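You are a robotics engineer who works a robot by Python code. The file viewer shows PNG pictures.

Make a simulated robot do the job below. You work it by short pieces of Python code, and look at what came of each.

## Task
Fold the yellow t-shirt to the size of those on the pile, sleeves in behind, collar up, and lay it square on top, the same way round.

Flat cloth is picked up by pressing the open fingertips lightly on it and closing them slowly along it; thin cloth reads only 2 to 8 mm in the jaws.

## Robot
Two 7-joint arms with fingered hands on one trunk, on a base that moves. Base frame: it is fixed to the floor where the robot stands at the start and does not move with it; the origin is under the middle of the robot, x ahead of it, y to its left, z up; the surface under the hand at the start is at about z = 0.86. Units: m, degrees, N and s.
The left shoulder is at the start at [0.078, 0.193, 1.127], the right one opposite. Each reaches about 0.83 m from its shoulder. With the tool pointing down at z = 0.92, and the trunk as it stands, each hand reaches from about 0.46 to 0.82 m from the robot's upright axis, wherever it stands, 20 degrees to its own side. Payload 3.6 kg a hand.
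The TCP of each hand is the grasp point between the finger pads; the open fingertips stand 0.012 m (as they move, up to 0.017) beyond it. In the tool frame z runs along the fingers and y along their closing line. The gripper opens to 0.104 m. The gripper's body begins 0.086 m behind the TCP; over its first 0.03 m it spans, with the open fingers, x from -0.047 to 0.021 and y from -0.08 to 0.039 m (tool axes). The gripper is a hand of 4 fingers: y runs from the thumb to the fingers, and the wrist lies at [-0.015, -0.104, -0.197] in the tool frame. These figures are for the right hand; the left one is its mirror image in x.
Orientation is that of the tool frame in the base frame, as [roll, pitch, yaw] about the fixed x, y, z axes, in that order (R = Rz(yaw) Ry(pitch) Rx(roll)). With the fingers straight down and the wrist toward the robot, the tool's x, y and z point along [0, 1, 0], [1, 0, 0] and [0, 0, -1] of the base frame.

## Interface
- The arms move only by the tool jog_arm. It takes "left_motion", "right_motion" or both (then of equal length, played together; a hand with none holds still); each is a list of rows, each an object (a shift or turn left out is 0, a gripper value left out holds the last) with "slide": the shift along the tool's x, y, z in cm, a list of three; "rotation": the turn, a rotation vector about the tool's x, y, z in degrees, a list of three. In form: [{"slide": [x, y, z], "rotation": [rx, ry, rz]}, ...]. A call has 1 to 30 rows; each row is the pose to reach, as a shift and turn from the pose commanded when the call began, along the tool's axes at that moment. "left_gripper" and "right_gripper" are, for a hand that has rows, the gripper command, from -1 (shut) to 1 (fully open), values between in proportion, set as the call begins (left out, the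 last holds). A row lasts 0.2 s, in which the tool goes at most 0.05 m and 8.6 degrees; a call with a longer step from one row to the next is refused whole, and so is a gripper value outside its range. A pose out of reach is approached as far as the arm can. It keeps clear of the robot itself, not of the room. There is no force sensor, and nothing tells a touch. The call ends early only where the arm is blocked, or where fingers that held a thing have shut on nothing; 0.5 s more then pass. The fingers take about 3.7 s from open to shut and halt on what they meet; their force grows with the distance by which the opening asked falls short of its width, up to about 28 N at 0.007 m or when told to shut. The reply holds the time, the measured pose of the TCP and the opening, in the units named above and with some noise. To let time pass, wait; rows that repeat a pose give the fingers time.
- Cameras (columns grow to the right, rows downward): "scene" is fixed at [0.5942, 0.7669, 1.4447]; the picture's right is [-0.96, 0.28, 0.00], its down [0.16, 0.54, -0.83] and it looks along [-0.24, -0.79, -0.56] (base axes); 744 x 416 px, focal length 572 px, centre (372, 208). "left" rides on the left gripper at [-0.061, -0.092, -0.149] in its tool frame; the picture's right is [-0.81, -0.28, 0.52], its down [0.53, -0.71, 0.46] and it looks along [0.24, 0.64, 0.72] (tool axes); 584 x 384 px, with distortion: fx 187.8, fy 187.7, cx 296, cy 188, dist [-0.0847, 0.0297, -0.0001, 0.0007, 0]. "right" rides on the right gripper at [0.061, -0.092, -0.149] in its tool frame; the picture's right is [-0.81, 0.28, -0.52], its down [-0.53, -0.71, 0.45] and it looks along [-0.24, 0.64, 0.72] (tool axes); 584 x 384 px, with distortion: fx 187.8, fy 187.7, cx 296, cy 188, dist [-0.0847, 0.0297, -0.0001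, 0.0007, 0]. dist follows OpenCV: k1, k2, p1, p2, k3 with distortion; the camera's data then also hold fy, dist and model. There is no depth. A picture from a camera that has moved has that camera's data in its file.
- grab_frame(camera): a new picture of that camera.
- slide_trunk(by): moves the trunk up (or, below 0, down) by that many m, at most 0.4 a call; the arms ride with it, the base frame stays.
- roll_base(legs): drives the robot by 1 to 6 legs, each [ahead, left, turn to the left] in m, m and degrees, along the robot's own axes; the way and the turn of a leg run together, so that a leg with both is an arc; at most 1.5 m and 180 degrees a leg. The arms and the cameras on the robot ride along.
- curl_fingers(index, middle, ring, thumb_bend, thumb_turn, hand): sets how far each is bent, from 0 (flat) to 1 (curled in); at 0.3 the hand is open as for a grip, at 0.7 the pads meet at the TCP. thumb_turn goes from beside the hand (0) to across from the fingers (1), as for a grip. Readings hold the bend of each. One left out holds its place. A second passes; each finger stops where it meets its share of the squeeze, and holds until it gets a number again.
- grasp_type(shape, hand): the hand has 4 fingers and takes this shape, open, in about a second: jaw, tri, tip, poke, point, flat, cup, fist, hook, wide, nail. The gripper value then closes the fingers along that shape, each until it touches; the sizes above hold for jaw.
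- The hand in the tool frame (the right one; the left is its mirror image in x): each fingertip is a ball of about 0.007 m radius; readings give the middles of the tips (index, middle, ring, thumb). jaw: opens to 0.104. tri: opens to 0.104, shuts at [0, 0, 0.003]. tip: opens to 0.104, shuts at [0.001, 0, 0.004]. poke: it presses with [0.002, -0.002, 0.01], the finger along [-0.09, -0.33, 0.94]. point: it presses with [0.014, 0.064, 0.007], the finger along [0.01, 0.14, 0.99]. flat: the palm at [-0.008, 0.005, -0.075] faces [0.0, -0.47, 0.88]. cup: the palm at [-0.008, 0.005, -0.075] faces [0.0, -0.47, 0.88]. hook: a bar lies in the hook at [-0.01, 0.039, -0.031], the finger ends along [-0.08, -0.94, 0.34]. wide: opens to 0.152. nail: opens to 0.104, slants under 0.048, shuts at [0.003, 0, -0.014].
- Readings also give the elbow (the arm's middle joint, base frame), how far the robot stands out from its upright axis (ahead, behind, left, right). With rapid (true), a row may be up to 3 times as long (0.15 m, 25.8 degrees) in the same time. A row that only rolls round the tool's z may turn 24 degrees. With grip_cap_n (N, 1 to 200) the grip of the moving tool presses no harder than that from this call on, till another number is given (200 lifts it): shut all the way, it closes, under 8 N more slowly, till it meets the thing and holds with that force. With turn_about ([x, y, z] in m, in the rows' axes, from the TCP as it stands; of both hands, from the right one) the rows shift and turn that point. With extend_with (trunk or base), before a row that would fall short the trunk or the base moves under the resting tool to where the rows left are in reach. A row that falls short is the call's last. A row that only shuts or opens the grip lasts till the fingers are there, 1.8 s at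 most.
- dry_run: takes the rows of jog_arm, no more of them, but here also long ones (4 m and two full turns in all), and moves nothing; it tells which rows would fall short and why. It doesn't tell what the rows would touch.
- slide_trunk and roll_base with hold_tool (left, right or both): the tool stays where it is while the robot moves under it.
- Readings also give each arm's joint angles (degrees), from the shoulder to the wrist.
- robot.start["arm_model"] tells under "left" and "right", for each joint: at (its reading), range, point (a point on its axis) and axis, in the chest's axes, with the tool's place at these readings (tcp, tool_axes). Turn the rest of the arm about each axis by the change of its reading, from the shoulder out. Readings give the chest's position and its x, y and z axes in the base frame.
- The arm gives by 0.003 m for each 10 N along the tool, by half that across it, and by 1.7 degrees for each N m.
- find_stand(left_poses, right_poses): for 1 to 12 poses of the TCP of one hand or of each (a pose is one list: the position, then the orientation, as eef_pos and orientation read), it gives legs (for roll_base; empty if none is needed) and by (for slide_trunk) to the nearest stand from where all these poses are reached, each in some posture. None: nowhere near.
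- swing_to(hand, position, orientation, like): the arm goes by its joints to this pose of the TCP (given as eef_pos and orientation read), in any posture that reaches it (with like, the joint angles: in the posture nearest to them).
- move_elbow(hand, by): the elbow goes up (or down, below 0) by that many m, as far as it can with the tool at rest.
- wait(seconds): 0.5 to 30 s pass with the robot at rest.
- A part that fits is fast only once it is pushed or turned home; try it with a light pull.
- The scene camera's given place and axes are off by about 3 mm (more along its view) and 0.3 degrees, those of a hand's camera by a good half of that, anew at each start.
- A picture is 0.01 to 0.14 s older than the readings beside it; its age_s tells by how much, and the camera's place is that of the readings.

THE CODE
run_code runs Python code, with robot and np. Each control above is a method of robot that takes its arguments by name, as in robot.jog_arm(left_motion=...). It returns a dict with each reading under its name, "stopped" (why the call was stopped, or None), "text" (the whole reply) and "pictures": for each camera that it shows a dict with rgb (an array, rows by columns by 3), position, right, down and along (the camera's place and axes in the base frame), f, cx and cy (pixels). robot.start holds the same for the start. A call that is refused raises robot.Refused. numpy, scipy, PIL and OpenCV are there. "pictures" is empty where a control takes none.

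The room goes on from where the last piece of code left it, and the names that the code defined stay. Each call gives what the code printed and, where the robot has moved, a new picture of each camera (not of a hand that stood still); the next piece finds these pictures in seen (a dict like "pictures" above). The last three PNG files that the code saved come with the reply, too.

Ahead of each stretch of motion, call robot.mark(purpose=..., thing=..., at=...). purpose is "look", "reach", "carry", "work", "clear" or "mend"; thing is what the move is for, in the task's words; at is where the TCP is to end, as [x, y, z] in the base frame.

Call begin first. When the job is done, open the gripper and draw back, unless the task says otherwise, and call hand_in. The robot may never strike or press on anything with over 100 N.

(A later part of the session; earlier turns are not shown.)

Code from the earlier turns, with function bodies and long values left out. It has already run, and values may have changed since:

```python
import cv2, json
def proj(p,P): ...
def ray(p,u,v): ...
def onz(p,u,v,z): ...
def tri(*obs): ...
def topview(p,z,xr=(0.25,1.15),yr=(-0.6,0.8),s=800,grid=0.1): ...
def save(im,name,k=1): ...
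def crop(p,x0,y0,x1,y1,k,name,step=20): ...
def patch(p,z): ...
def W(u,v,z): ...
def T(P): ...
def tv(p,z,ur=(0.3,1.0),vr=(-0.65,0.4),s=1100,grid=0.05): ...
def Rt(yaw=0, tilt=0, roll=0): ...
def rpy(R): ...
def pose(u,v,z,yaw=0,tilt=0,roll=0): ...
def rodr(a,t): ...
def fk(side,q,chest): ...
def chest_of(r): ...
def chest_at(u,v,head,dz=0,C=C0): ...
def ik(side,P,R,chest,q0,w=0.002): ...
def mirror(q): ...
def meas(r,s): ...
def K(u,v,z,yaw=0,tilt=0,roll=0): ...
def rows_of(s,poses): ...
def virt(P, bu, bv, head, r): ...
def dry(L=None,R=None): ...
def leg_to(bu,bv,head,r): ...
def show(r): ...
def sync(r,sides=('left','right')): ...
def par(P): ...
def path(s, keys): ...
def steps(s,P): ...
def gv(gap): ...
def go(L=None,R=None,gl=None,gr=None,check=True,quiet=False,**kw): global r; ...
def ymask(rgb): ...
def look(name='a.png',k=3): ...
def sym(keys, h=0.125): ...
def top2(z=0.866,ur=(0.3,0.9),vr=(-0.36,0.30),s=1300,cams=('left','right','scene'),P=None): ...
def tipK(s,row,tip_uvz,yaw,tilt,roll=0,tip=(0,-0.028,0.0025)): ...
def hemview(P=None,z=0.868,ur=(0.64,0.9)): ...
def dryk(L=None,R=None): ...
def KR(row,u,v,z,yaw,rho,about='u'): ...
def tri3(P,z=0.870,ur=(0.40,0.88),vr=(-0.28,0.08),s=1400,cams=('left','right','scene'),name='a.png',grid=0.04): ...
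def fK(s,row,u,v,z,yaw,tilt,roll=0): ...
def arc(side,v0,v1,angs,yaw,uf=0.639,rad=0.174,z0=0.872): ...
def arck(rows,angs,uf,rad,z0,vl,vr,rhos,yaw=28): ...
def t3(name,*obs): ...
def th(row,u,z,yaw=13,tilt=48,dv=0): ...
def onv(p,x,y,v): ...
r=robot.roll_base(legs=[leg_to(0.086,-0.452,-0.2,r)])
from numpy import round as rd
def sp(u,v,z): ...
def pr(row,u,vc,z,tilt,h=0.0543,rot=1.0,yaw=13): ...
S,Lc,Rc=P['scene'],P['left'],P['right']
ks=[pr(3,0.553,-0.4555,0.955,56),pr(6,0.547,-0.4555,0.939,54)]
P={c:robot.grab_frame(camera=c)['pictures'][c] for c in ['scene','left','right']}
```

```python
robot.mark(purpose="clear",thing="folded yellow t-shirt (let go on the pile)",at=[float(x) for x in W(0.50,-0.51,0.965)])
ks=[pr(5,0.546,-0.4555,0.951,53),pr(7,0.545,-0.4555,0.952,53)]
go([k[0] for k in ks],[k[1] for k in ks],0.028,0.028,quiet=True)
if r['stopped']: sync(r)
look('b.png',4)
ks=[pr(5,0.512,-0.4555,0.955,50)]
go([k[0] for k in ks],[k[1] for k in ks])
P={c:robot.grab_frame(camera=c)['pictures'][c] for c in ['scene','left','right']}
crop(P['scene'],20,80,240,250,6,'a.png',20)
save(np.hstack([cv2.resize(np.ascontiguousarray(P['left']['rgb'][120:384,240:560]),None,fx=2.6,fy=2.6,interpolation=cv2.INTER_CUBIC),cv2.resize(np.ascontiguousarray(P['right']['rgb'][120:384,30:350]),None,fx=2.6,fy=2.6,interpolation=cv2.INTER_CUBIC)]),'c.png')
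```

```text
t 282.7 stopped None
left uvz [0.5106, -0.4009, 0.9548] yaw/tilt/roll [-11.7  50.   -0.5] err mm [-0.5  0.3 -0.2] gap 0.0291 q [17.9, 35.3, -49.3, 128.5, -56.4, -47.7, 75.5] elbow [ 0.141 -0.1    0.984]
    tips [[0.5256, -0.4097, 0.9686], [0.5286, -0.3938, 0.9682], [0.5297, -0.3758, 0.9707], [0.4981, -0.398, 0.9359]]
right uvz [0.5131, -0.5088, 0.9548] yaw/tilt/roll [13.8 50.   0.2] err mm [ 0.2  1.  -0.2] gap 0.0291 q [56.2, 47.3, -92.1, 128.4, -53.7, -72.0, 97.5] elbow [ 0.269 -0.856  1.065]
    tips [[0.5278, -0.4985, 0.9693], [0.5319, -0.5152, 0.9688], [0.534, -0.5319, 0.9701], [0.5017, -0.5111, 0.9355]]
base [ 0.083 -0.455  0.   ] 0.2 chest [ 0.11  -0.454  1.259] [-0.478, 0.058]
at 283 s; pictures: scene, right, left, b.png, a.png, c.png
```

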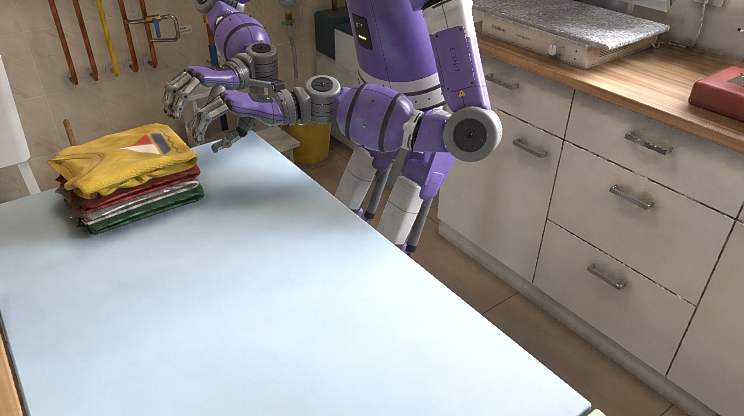

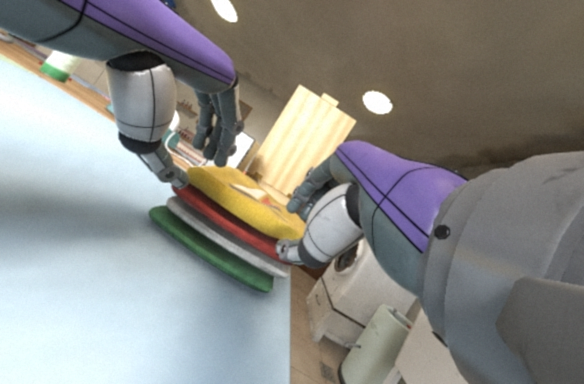

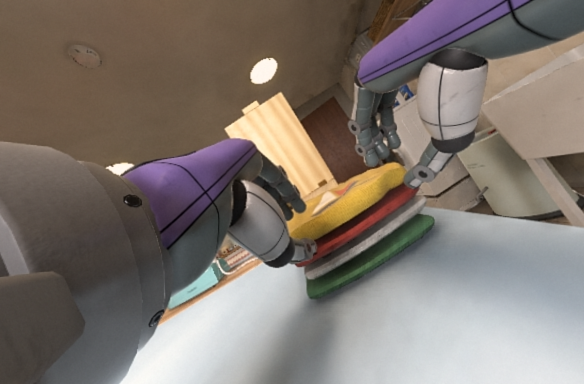

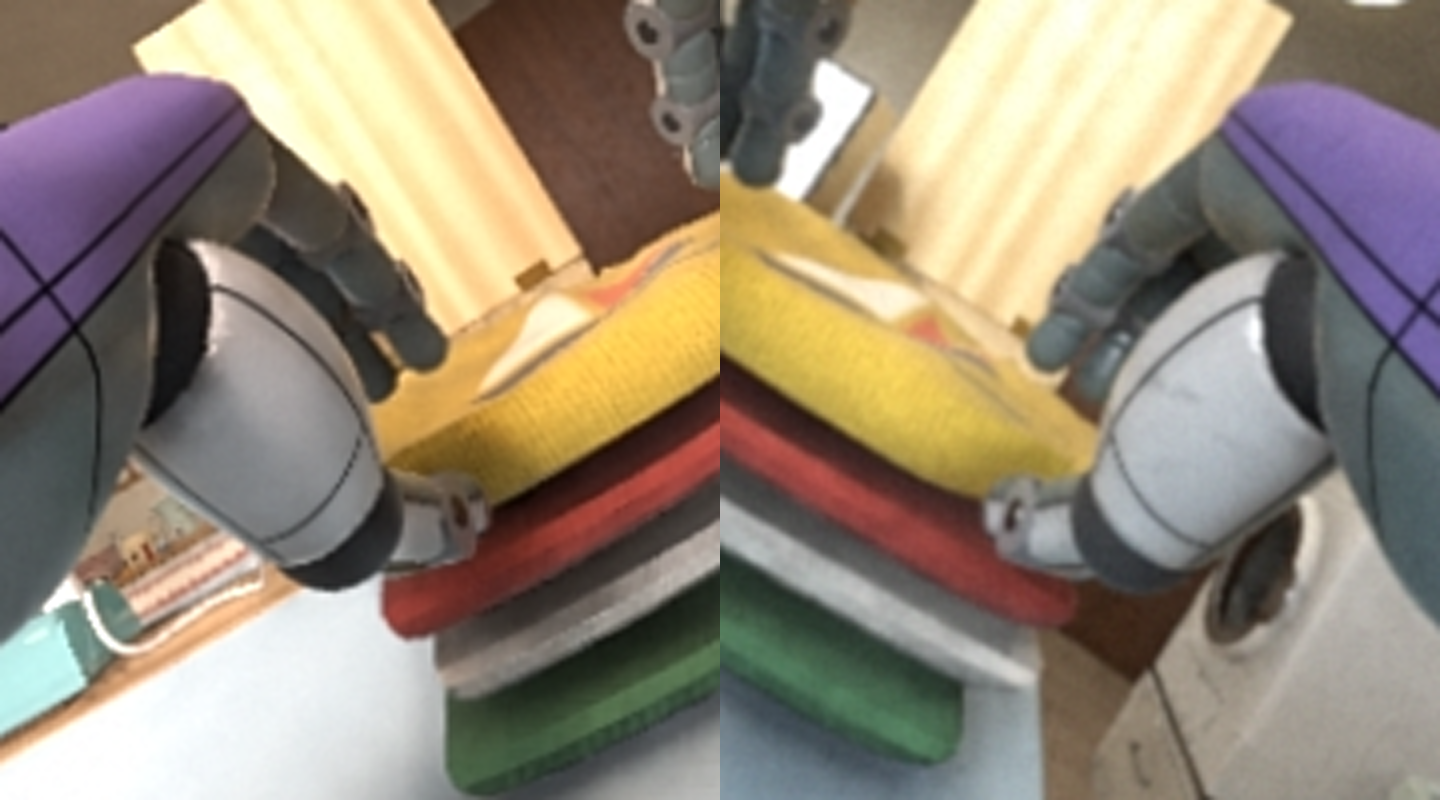

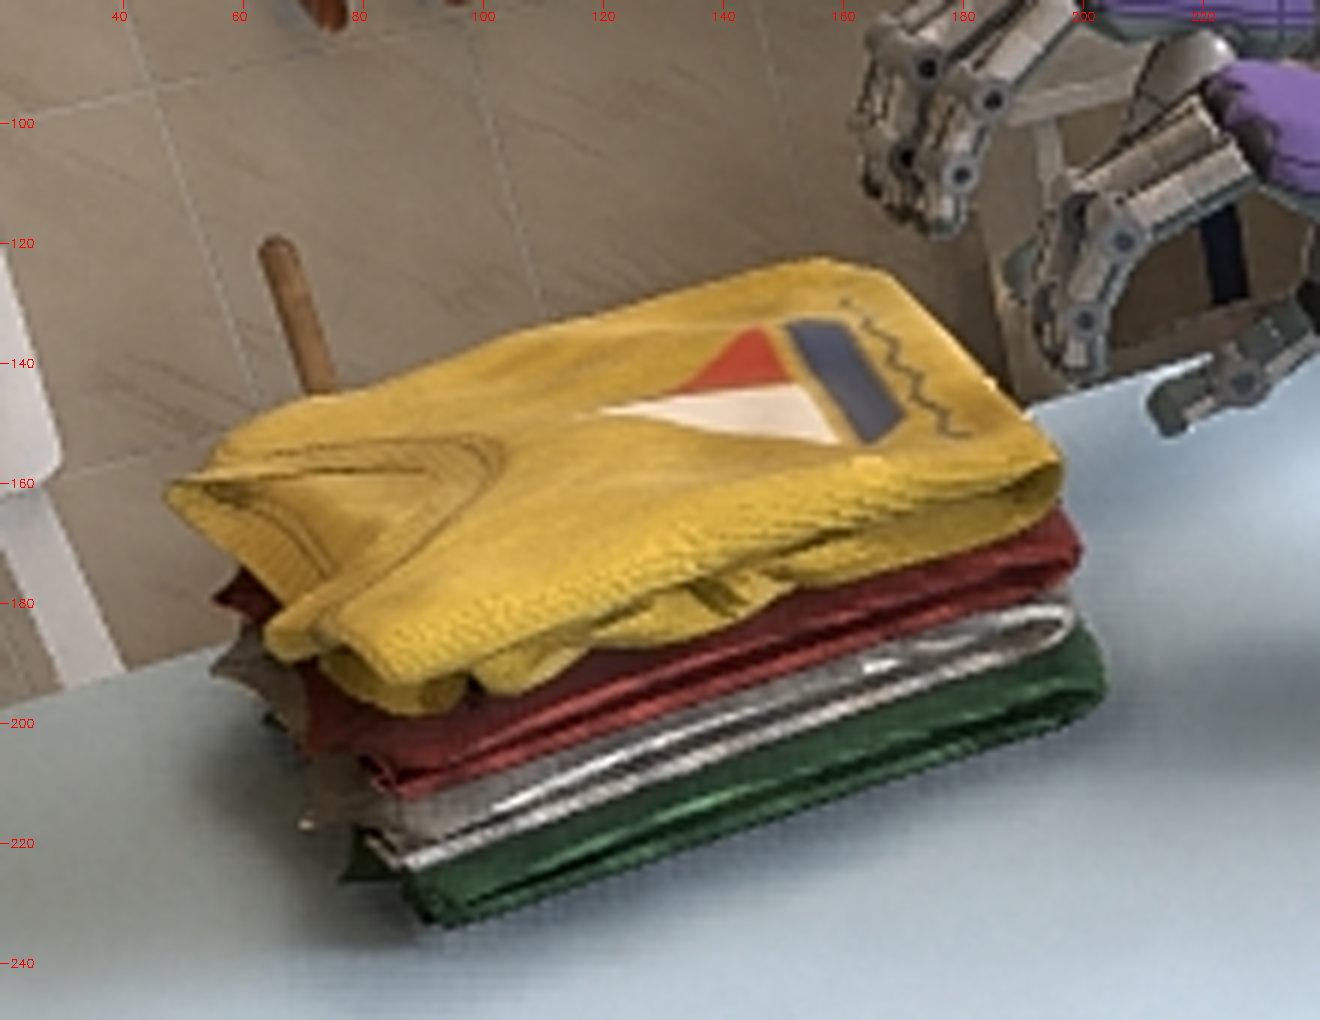

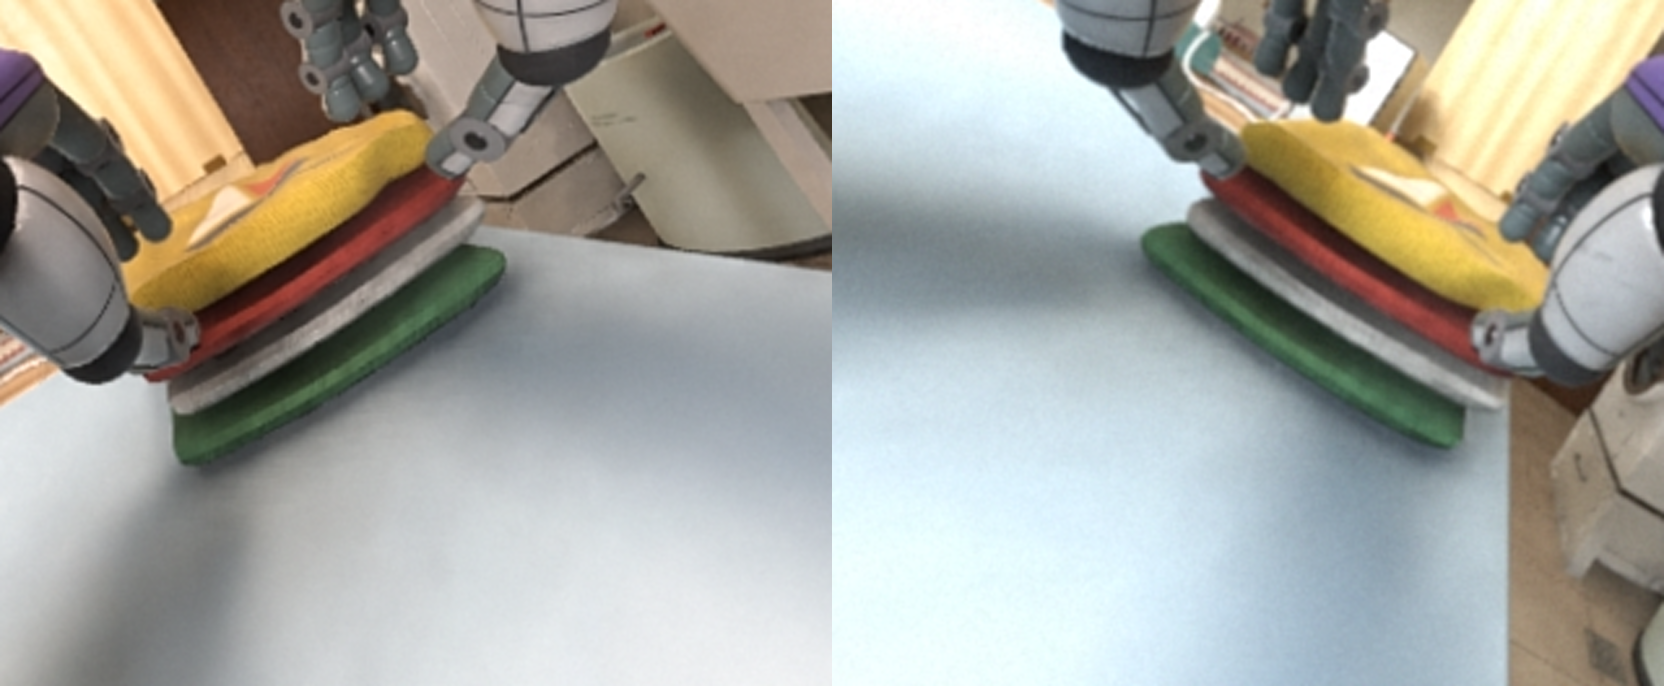

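```python
robot.mark(purpose="reach",thing="folded yellow t-shirt (to pat it flat on the pile)",at=[float(x) for x in W(0.61,-0.53,1.04)])
ks=[pr(4,0.525,-0.454,1.005,38,h=0.06,rot=0,yaw=17),pr(11,0.61,-0.453,1.04,10,h=0.078,rot=0,yaw=26)]
go([k[0] for k in ks],[k[1] for k in ks])
P={c:robot.grab_frame(camera=c)['pictures'][c] for c in ['scene','left','right']}
tri3(P,z=0.945,ur=(0.49,0.81),vr=(-0.59,-0.31),s=1900,name='c.png',grid=0.02)
save(np.hstack([cv2.resize(np.ascontiguousarray(P['left']['rgb'][120:340,270:500]),None,fx=3.6,fy=3.6,interpolation=cv2.INTER_CUBIC),cv2.resize(np.ascontiguousarray(P['right']['rgb'][120:340,90:320]),None,fx=3.6,fy=3.6,interpolation=cv2.INTER_CUBIC)]),'b.png')
```

```text
t 285.5 stopped None
left uvz [0.6096, -0.3744, 1.0405] yaw/tilt/roll [-25.9  10.1  -0.1] err mm [-0.4  0.6  0.5] gap 0.0291 q [69.5, 38.4, -46.8, 115.9, 42.1, -75.4, 31.8] elbow [ 0.338 -0.084  1.102]
    tips [[0.6266, -0.3887, 1.0405], [0.6332, -0.3739, 1.0405], [0.6406, -0.3577, 1.0441], [0.59, -0.3645, 1.0343]]
right uvz [0.6098, -0.5299, 1.0406] yaw/tilt/roll [25.8 10.   0.1] err mm [-0.2  1.1  0.6] gap 0.0291 q [98.2, 47.9, -83.3, 115.9, 47.9, -58.4, 51.4] elbow [ 0.357 -0.858  1.211]
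    tips [[0.6269, -0.5144, 1.041], [0.6341, -0.53, 1.0406], [0.6408, -0.5454, 1.0429], [0.5904, -0.5388, 1.0333]]
base [ 0.083 -0.455  0.   ] 0.2 chest [ 0.11  -0.454  1.259] [-0.478, 0.058]
at 286 s; pictures: scene, right, left, c.png, b.png
```

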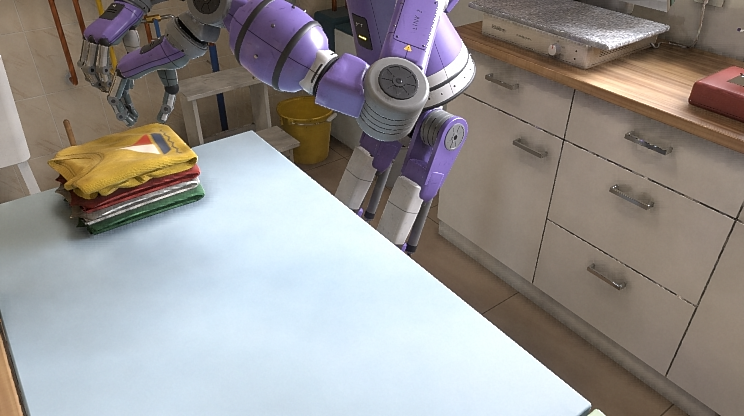

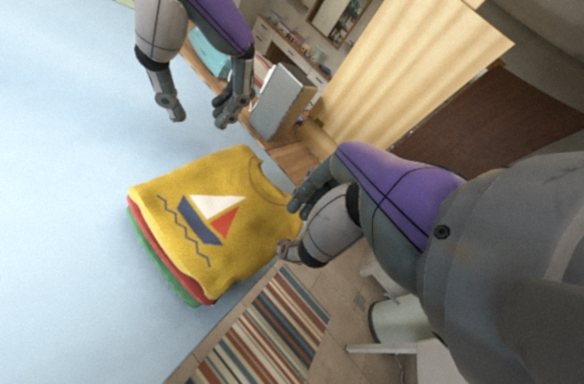

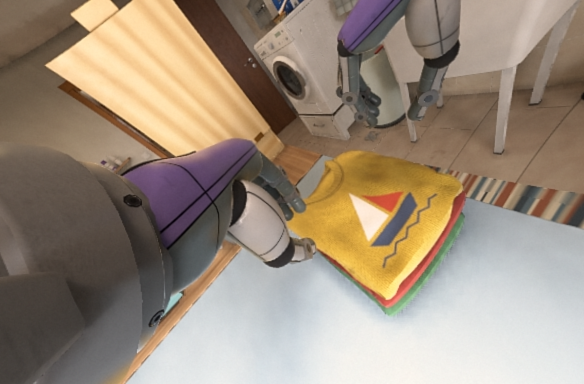

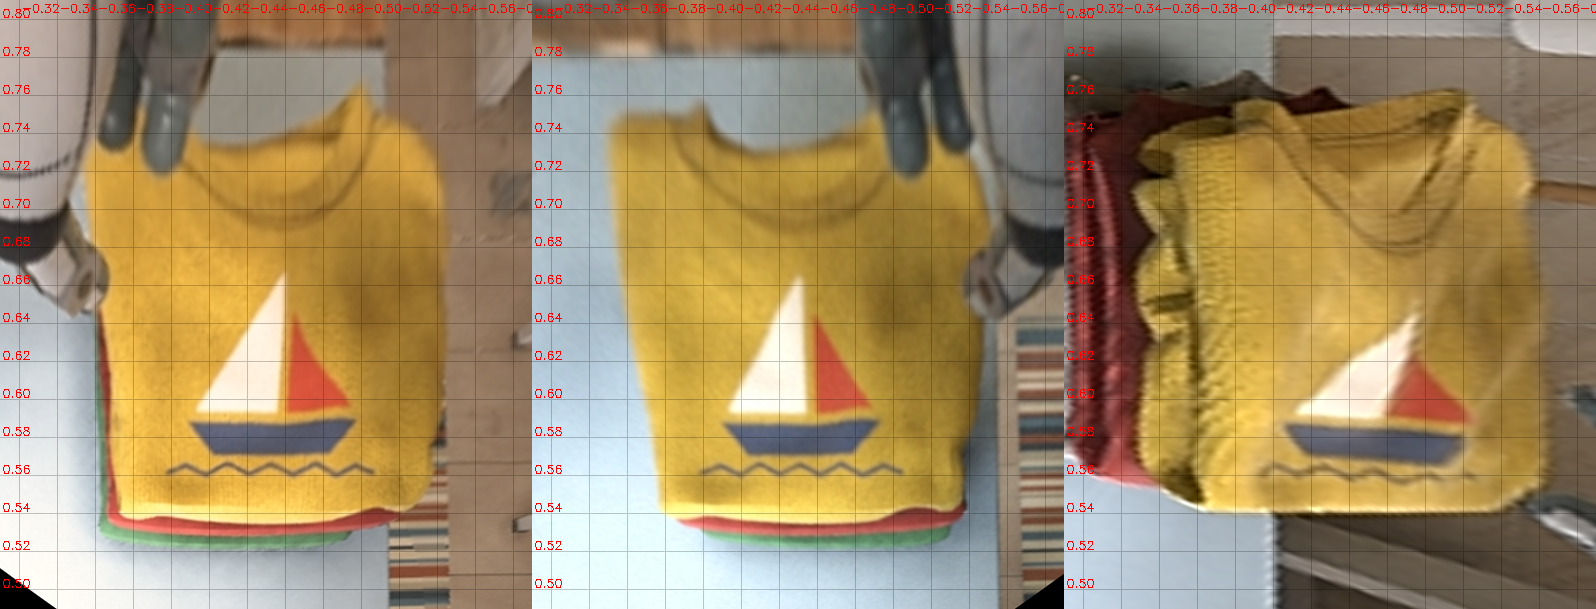

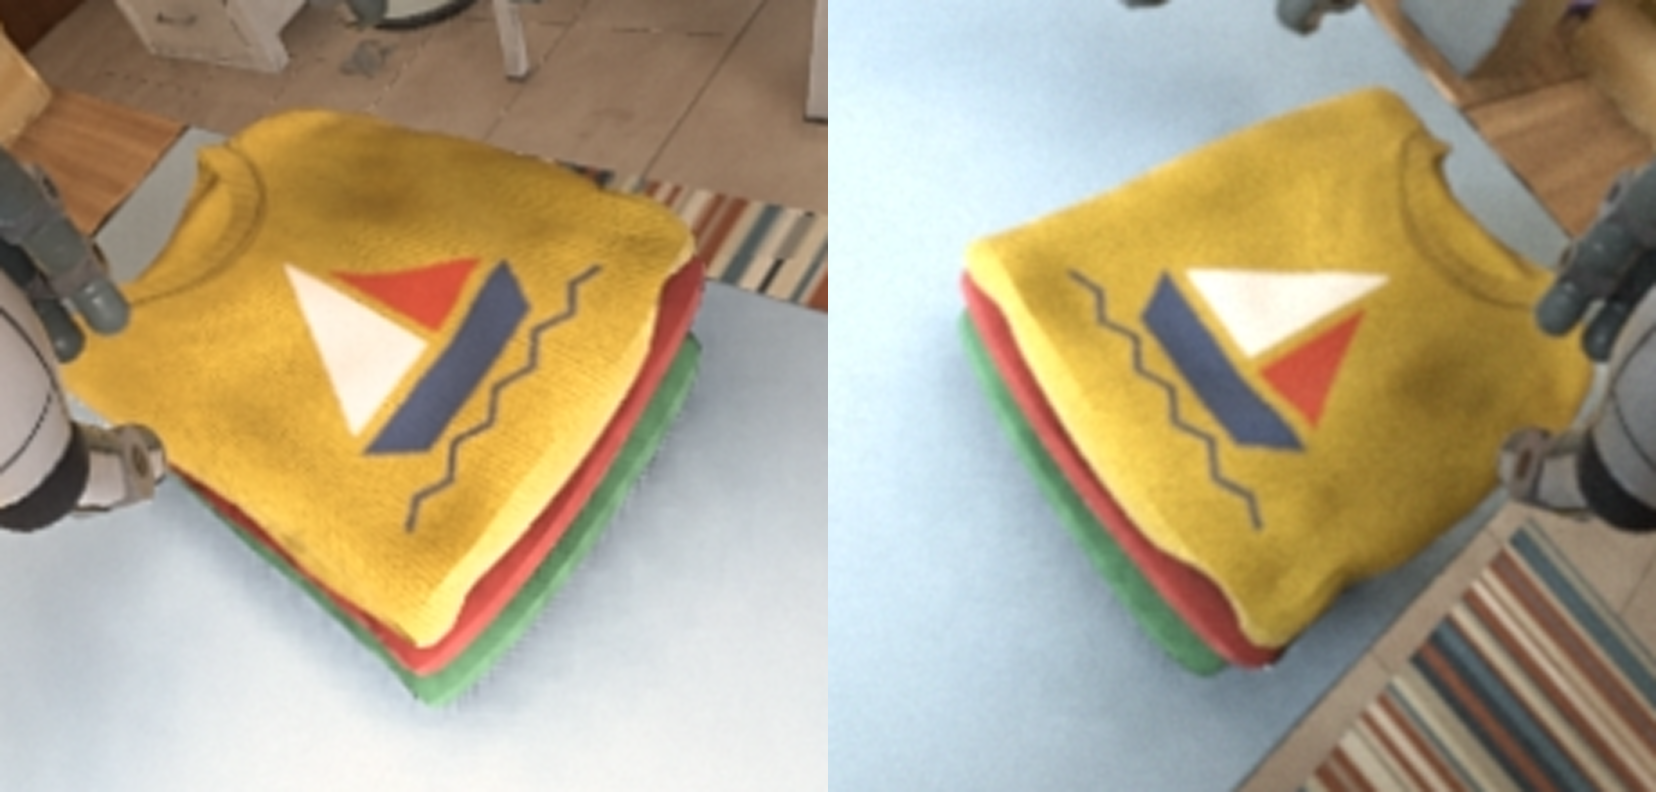

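```python
S,Lc,Rc=P['scene'],P['left'],P['right']
def Lp(x,y): return (Lc,270+x/3.6-0.5,120+y/3.6-0.5)
def Rp(x,y): return (Rc,90+(x-828)/3.6-0.5,120+y/3.6-0.5)
def Sp(x,y): return (S,20+x/6-0.5,80+y/6-0.5)
t3('sail top',Lp(284,262),Rp(1390,275),Sp(592,411))
t3('sail L',Lp(353,437),Rp(1185,270),Sp(842,444))
t3('hull TL',Lp(364,454),Rp(1166,270),Sp(870,445))
t3('hull TR',Lp(503,260),Rp(1307,451),Sp(782,322))
t3('wave L',Lp(409,531),Rp(1071,271),Sp(970,436))
t3('wave R',Lp(600,267),Rp(1259,529),Sp(840,300))
t3('tip L',Rp(1450,149),Sp(266,635))
t3('tip R',Lp(197,150),Sp(165,490))
t3('corner nL',Lp(428,645),Rp(968,250),Sp(1062,470))
t3('corner nR',Lp(695,245),Rp(1270,645))
t3('red nL',Lp(420,675),Rp(962,280),Sp(1082,545))
t3('shoulder L',Rp(1385,88),Sp(385,682))
```

```text
sail top [ 0.653 -0.455  0.963] [0.002 0.002 0.002]
sail L [ 0.593 -0.414  0.951] [0.003 0.002 0.004]
hull TL [ 0.587 -0.411  0.95 ] [0.003 0.002 0.003]
hull TR [ 0.585 -0.494  0.956] [0.003 0.002 0.003]
wave L [ 0.561 -0.4    0.95 ] [0.003 0.002 0.003]
wave R [ 0.561 -0.505  0.952] [0.003 0.002 0.005]
tip L [ 0.755 -0.403  0.949] [0.004 0.004]
tip R [ 0.762 -0.498  0.952] [0.004 0.004]
corner nL [ 0.542 -0.377  0.943] [0.003 0.001 0.004]
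corner nR [ 0.547 -0.534  0.93 ] [0.001 0.001]
red nL [ 0.543 -0.37   0.92 ] [0.004 0.004 0.004]
shoulder L [ 0.737 -0.358  0.953] [0.001 0.001]
at 286 s; pictures: none, as the robot has not moved
```

```python
robot.mark(purpose="work",thing="folded yellow t-shirt (pat it flat on the pile)",at=[float(x) for x in W(0.64,-0.53,0.88)])
vc=-0.452
def fl(row,u,z,h=0.043,yaw=23,tilt=25): return fK('left',row,u,vc+h,z,-yaw,tilt),fK('right',row,u,vc-h,z,yaw,tilt)
robot.grasp_type(shape='flat',hand='left'); r=robot.grasp_type(shape='flat',hand='right')
ks=[fl(6,0.722,0.978),fl(11,0.722,0.946)]
print(np.round([k[1] for k in ks],3))
go([k[0] for k in ks],[k[1] for k in ks])
P={c:robot.grab_frame(camera=c)['pictures'][c] for c in ['scene','left','right']}
crop(P['scene'],20,60,280,250,5,'a.png',20)
```

```text
[[ 6.     0.636 -0.519  0.916 23.    25.     0.   ]
 [11.     0.636 -0.519  0.884 23.    25.     0.   ]]
t 290.2 stopped None
left uvz [0.6363, -0.3843, 0.8849] yaw/tilt/roll [-23.   25.2  -0.3] err mm [-0.2  0.3  1.1] gap 0.0 q [45.7, 34.2, -48.5, 102.3, 8.5, -39.2, 38.7] elbow [ 0.266 -0.104  1.018]
    tips [[0.7026, -0.4254, 0.9488], [0.7211, -0.409, 0.948], [0.7212, -0.3842, 0.9472], [0.6491, -0.4324, 0.952]]
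right uvz [0.6365, -0.5183, 0.8837] yaw/tilt/roll [23.3 24.7  0. ] err mm [ 0.   1.1 -0.1] gap 0.096 q [69.5, 42.3, -81.7, 102.1, -2.5, -39.1, 73.4] elbow [ 0.325 -0.834  1.095]
    tips [[0.7015, -0.4769, 0.9461], [0.7217, -0.4937, 0.9453], [0.722, -0.5164, 0.9458], [0.6494, -0.4685, 0.9505]]
base [ 0.083 -0.455  0.   ] 0.2 chest [ 0.11  -0.454  1.258] [-0.478, 0.058]
at 290 s; pictures: scene, right, left, a.png
```

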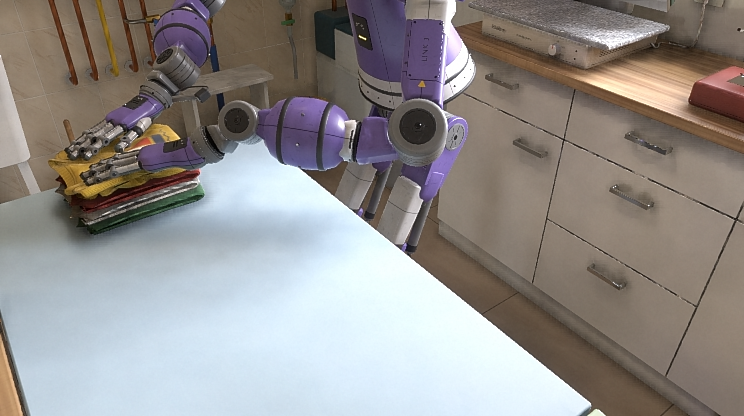

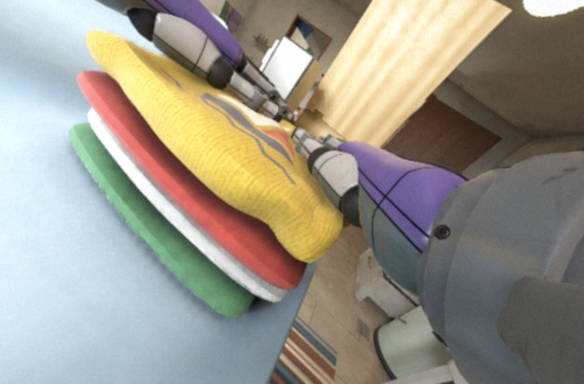

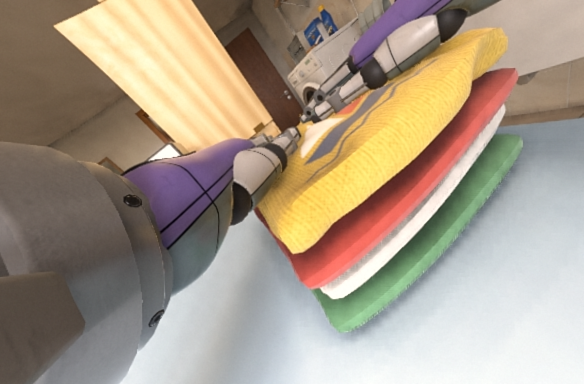

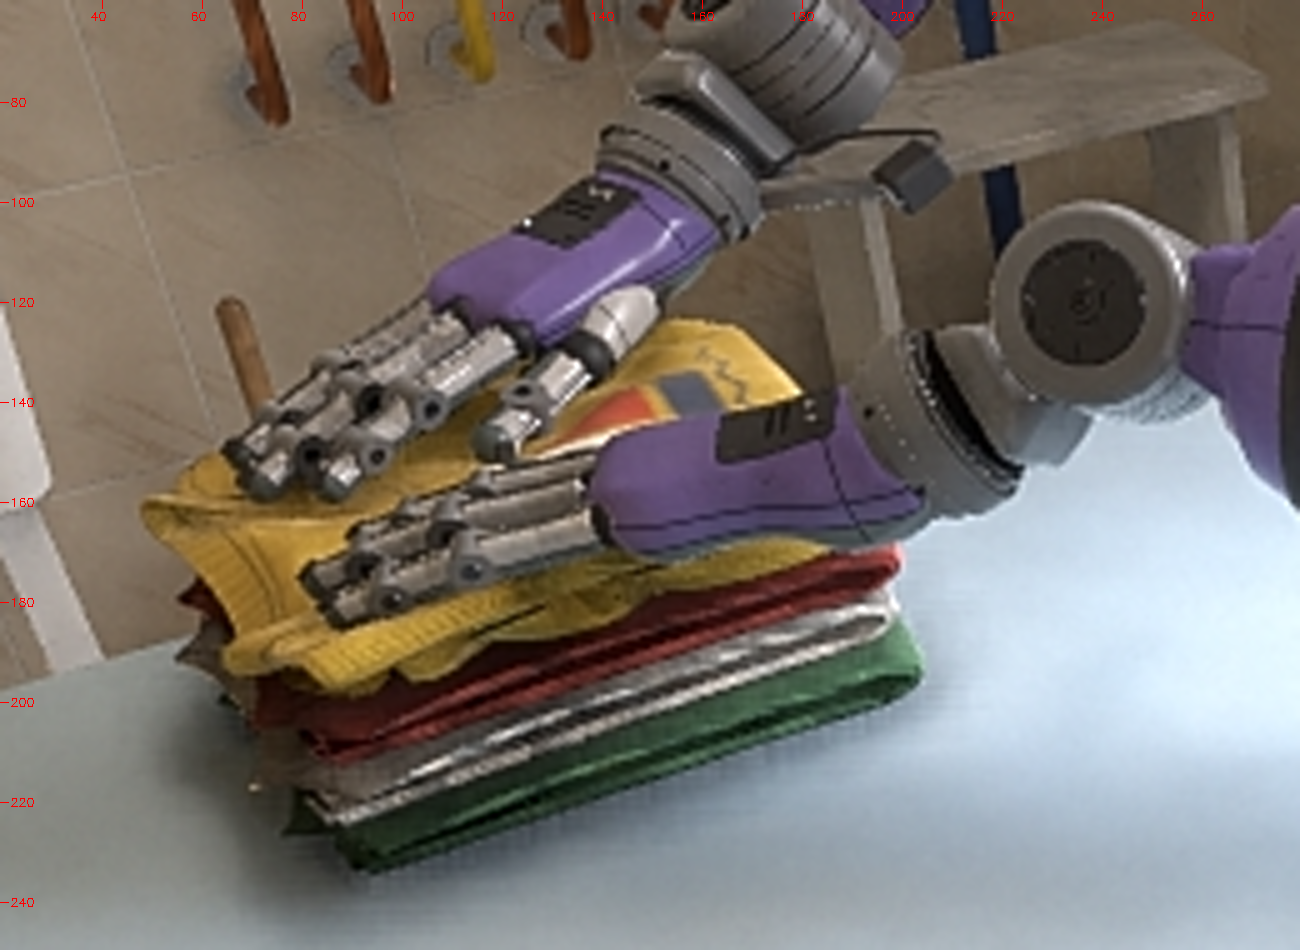

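```python
ks=[fl(4,0.722,0.9365,tilt=27.5),fl(6,0.722,0.9365,tilt=27.5)]
go([k[0] for k in ks],[k[1] for k in ks])
p=robot.grab_frame(camera='scene')['pictures']['scene']; crop(p,20,60,280,250,5,'a.png',20)
if r['stopped']: sync(r)
robot.mark(purpose="clear",thing="folded yellow t-shirt (lift the hands off)",at=[float(x) for x in W(0.58,-0.55,1.03)])
ks=[fl(5,0.722,0.975,tilt=25),fl(13,0.675,1.065,h=0.065,yaw=28,tilt=8)]
go([k[0] for k in ks],[k[1] for k in ks])
P={c:robot.grab_frame(camera=c)['pictures'][c] for c in ['scene','left','right']}
crop(P['scene'],20,80,240,250,6,'b.png',20)
tri3(P,z=0.945,ur=(0.49,0.81),vr=(-0.59,-0.31),s=1900,name='c.png',grid=0.02)
```

```text
t 291.8 stopped None
left uvz [0.6384, -0.3856, 0.8741] yaw/tilt/roll [-23.   27.7  -0.5] err mm [-0.6  0.1  3.6] gap 0.0 q [43.2, 32.9, -47.2, 99.9, 4.6, -34.4, 39.6] elbow [ 0.257 -0.11   1.01 ]
    tips [[0.702, -0.4255, 0.9413], [0.7206, -0.4091, 0.9409], [0.7196, -0.3852, 0.9413], [0.6492, -0.4326, 0.9417]]
right uvz [0.6385, -0.5172, 0.8728] yaw/tilt/roll [22.8 27.5  0.2] err mm [-0.5  1.1  2.3] gap 0.0 q [65.1, 41.2, -79.0, 99.9, -9.9, -36.8, 76.7] elbow [ 0.316 -0.83   1.079]
    tips [[0.7025, -0.4769, 0.9395], [0.7207, -0.4953, 0.9395], [0.7212, -0.5173, 0.9386], [0.6488, -0.469, 0.9412]]
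base [ 0.083 -0.455  0.   ] 0.2 chest [ 0.109 -0.454  1.258] [-0.478, 0.058]
t 295.2 stopped None
left uvz [0.5791, -0.3481, 1.0314] yaw/tilt/roll [-27.8   8.2  -0. ] err mm [-0.1  0.5  0.1] gap 0.0 q [66.6, 45.7, -46.2, 121.5, 46.4, -73.6, 31.2] elbow [ 0.312 -0.052  1.11 ]
    tips [[0.6544, -0.401, 1.0688], [0.6741, -0.3859, 1.0656], [0.6771, -0.3621, 1.0691], [0.6044, -0.4059, 1.0854]]
right uvz [0.579, -0.5539, 1.0317] yaw/tilt/roll [27.9  8.2  0. ] err mm [-0.2  1.5  0.4] gap 0.0 q [98.3, 54.4, -85.2, 121.7, 49.9, -56.6, 49.4] elbow [ 0.331 -0.883  1.217]
    tips [[0.6538, -0.5006, 1.0687], [0.6745, -0.5157, 1.0653], [0.6768, -0.5385, 1.0687], [0.6031, -0.4952, 1.0864]]
base [ 0.083 -0.455  0.   ] 0.2 chest [ 0.109 -0.454  1.26 ] [-0.478, 0.058]
at 295 s; pictures: scene, right, left, a.png, b.png, c.png
```

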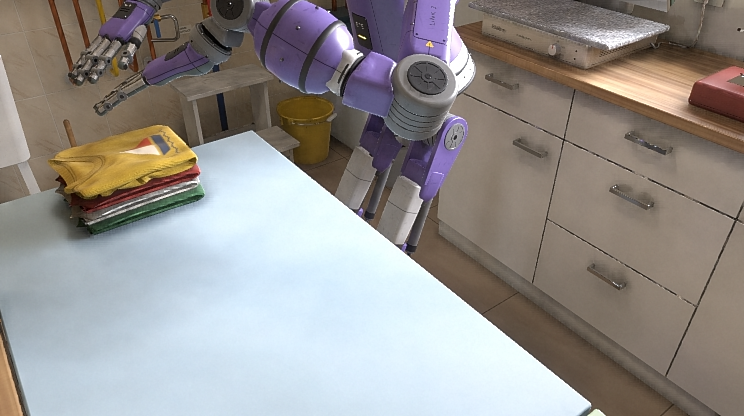

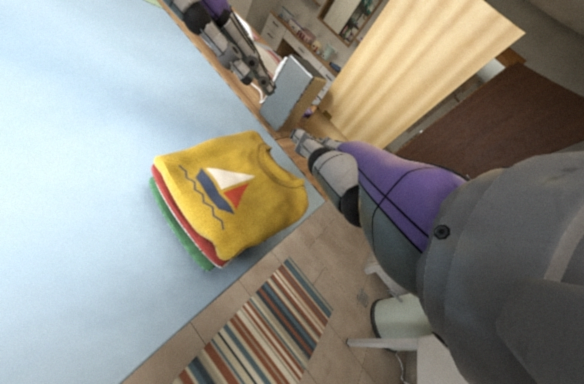

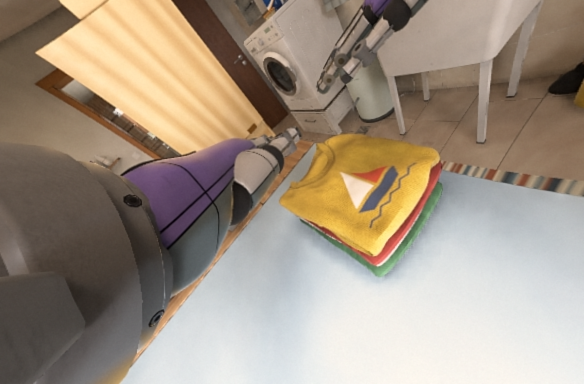

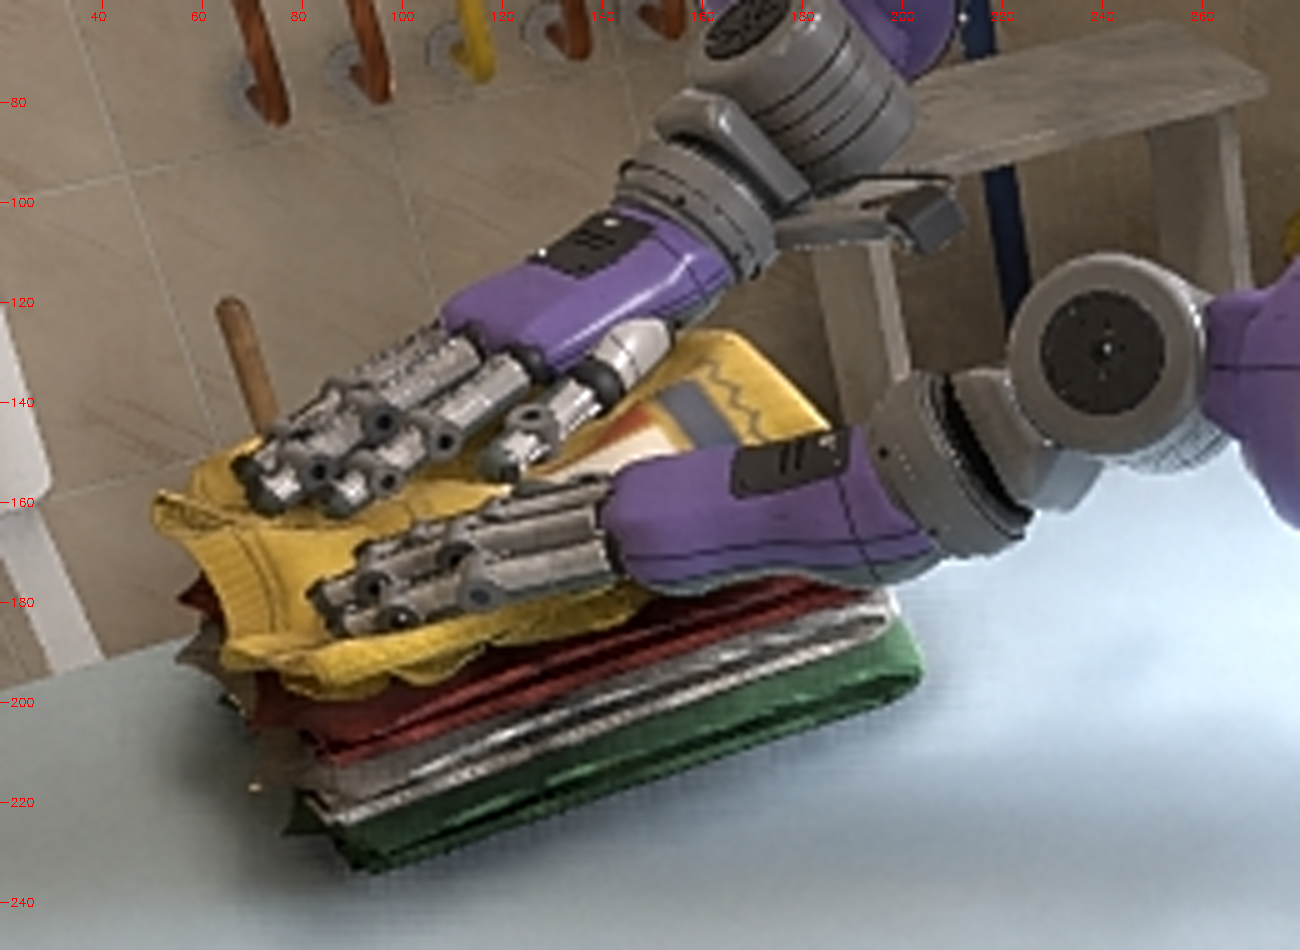

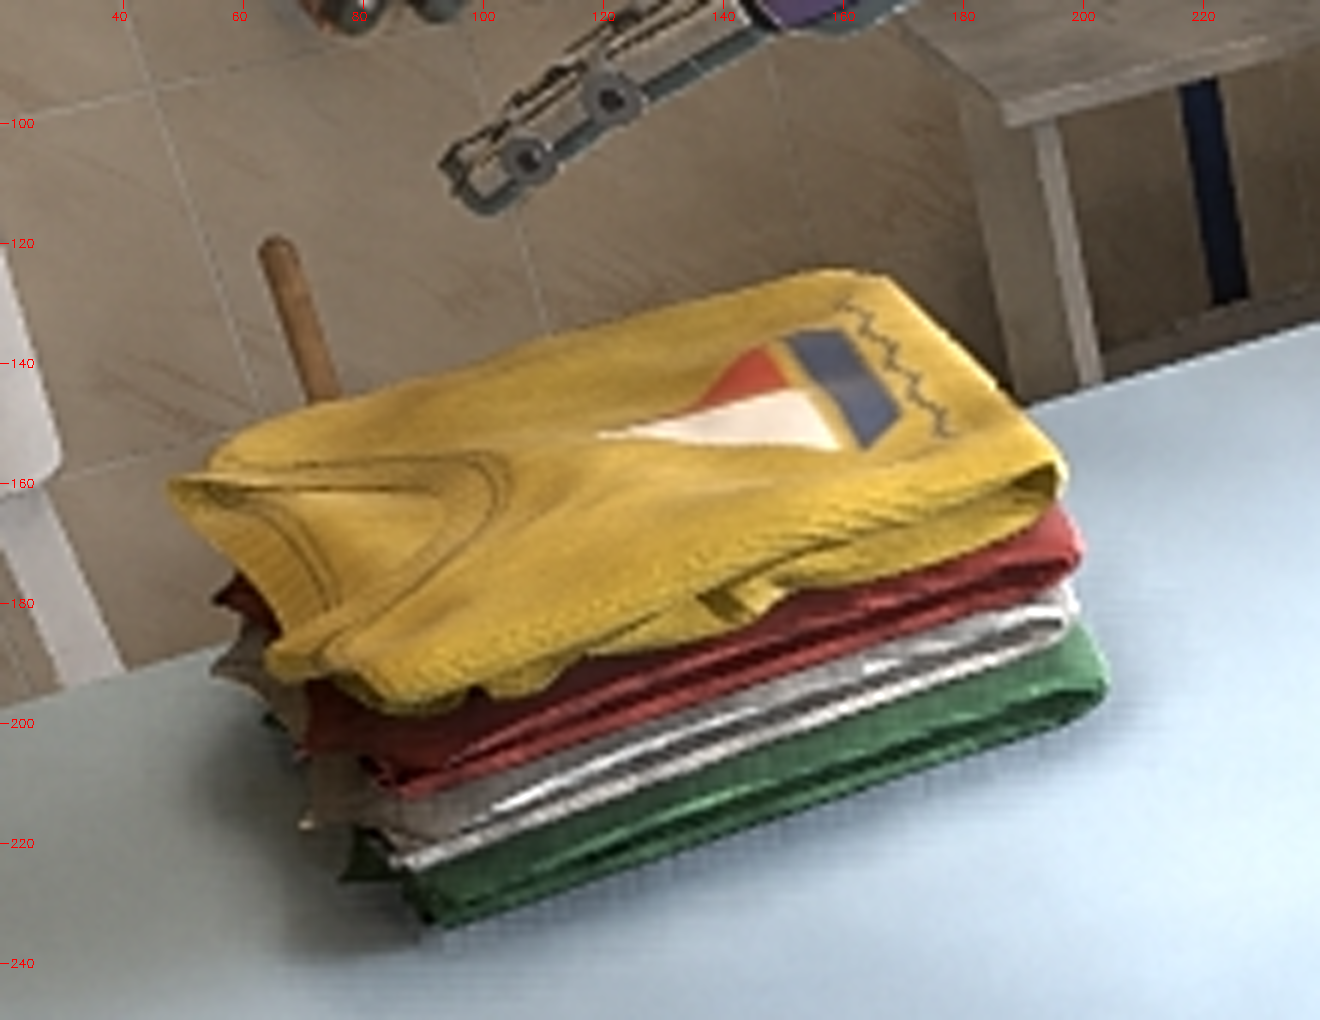

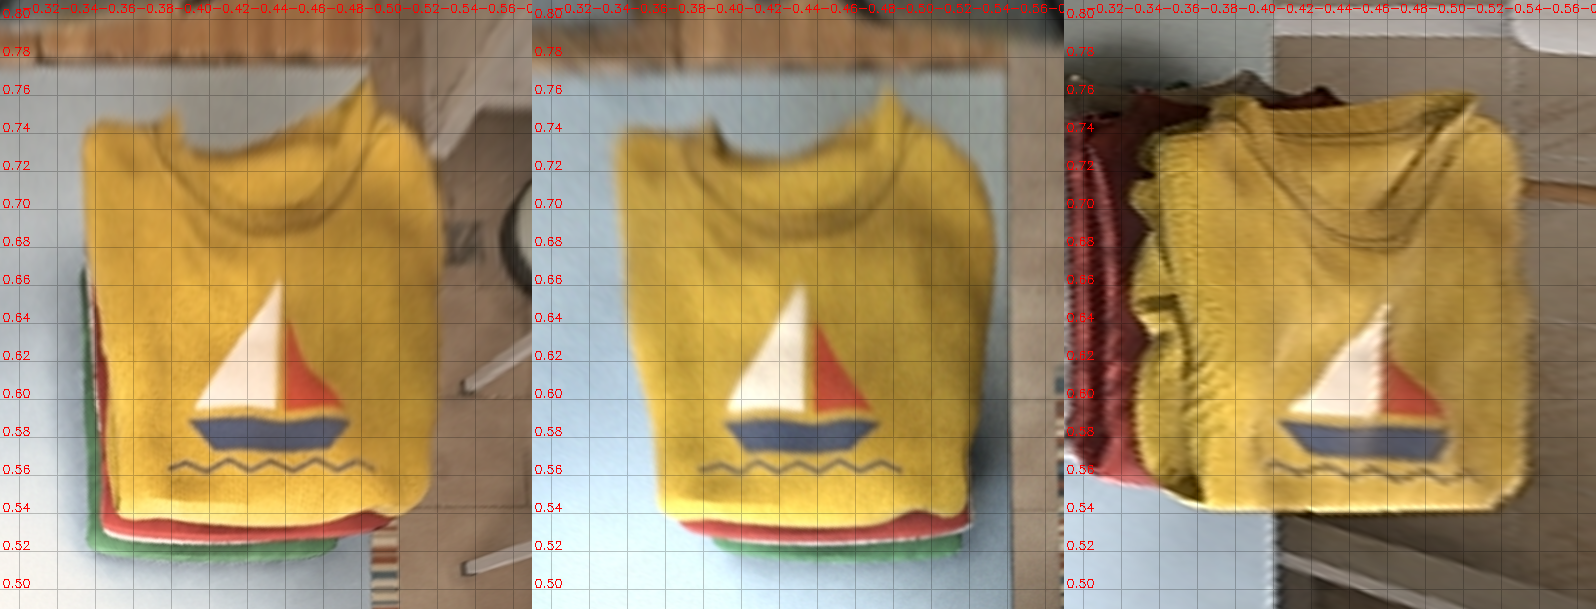

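```python
S,Lc,Rc=P['scene'],P['left'],P['right']
crop(Rc,140,120,320,280,7,'a.png',10)
crop(Lc,270,120,455,290,7,'b.png',10)
st=robot.start['pictures']['scene']
save(np.hstack([cv2.resize(np.ascontiguousarray(x['rgb'][110:245,35:220]),None,fx=4.4,fy=4.4,interpolation=cv2.INTER_CUBIC) for x in (st,S)]),'c.png')
```

```text
at 295 s; pictures: a.png, b.png, c.png
```

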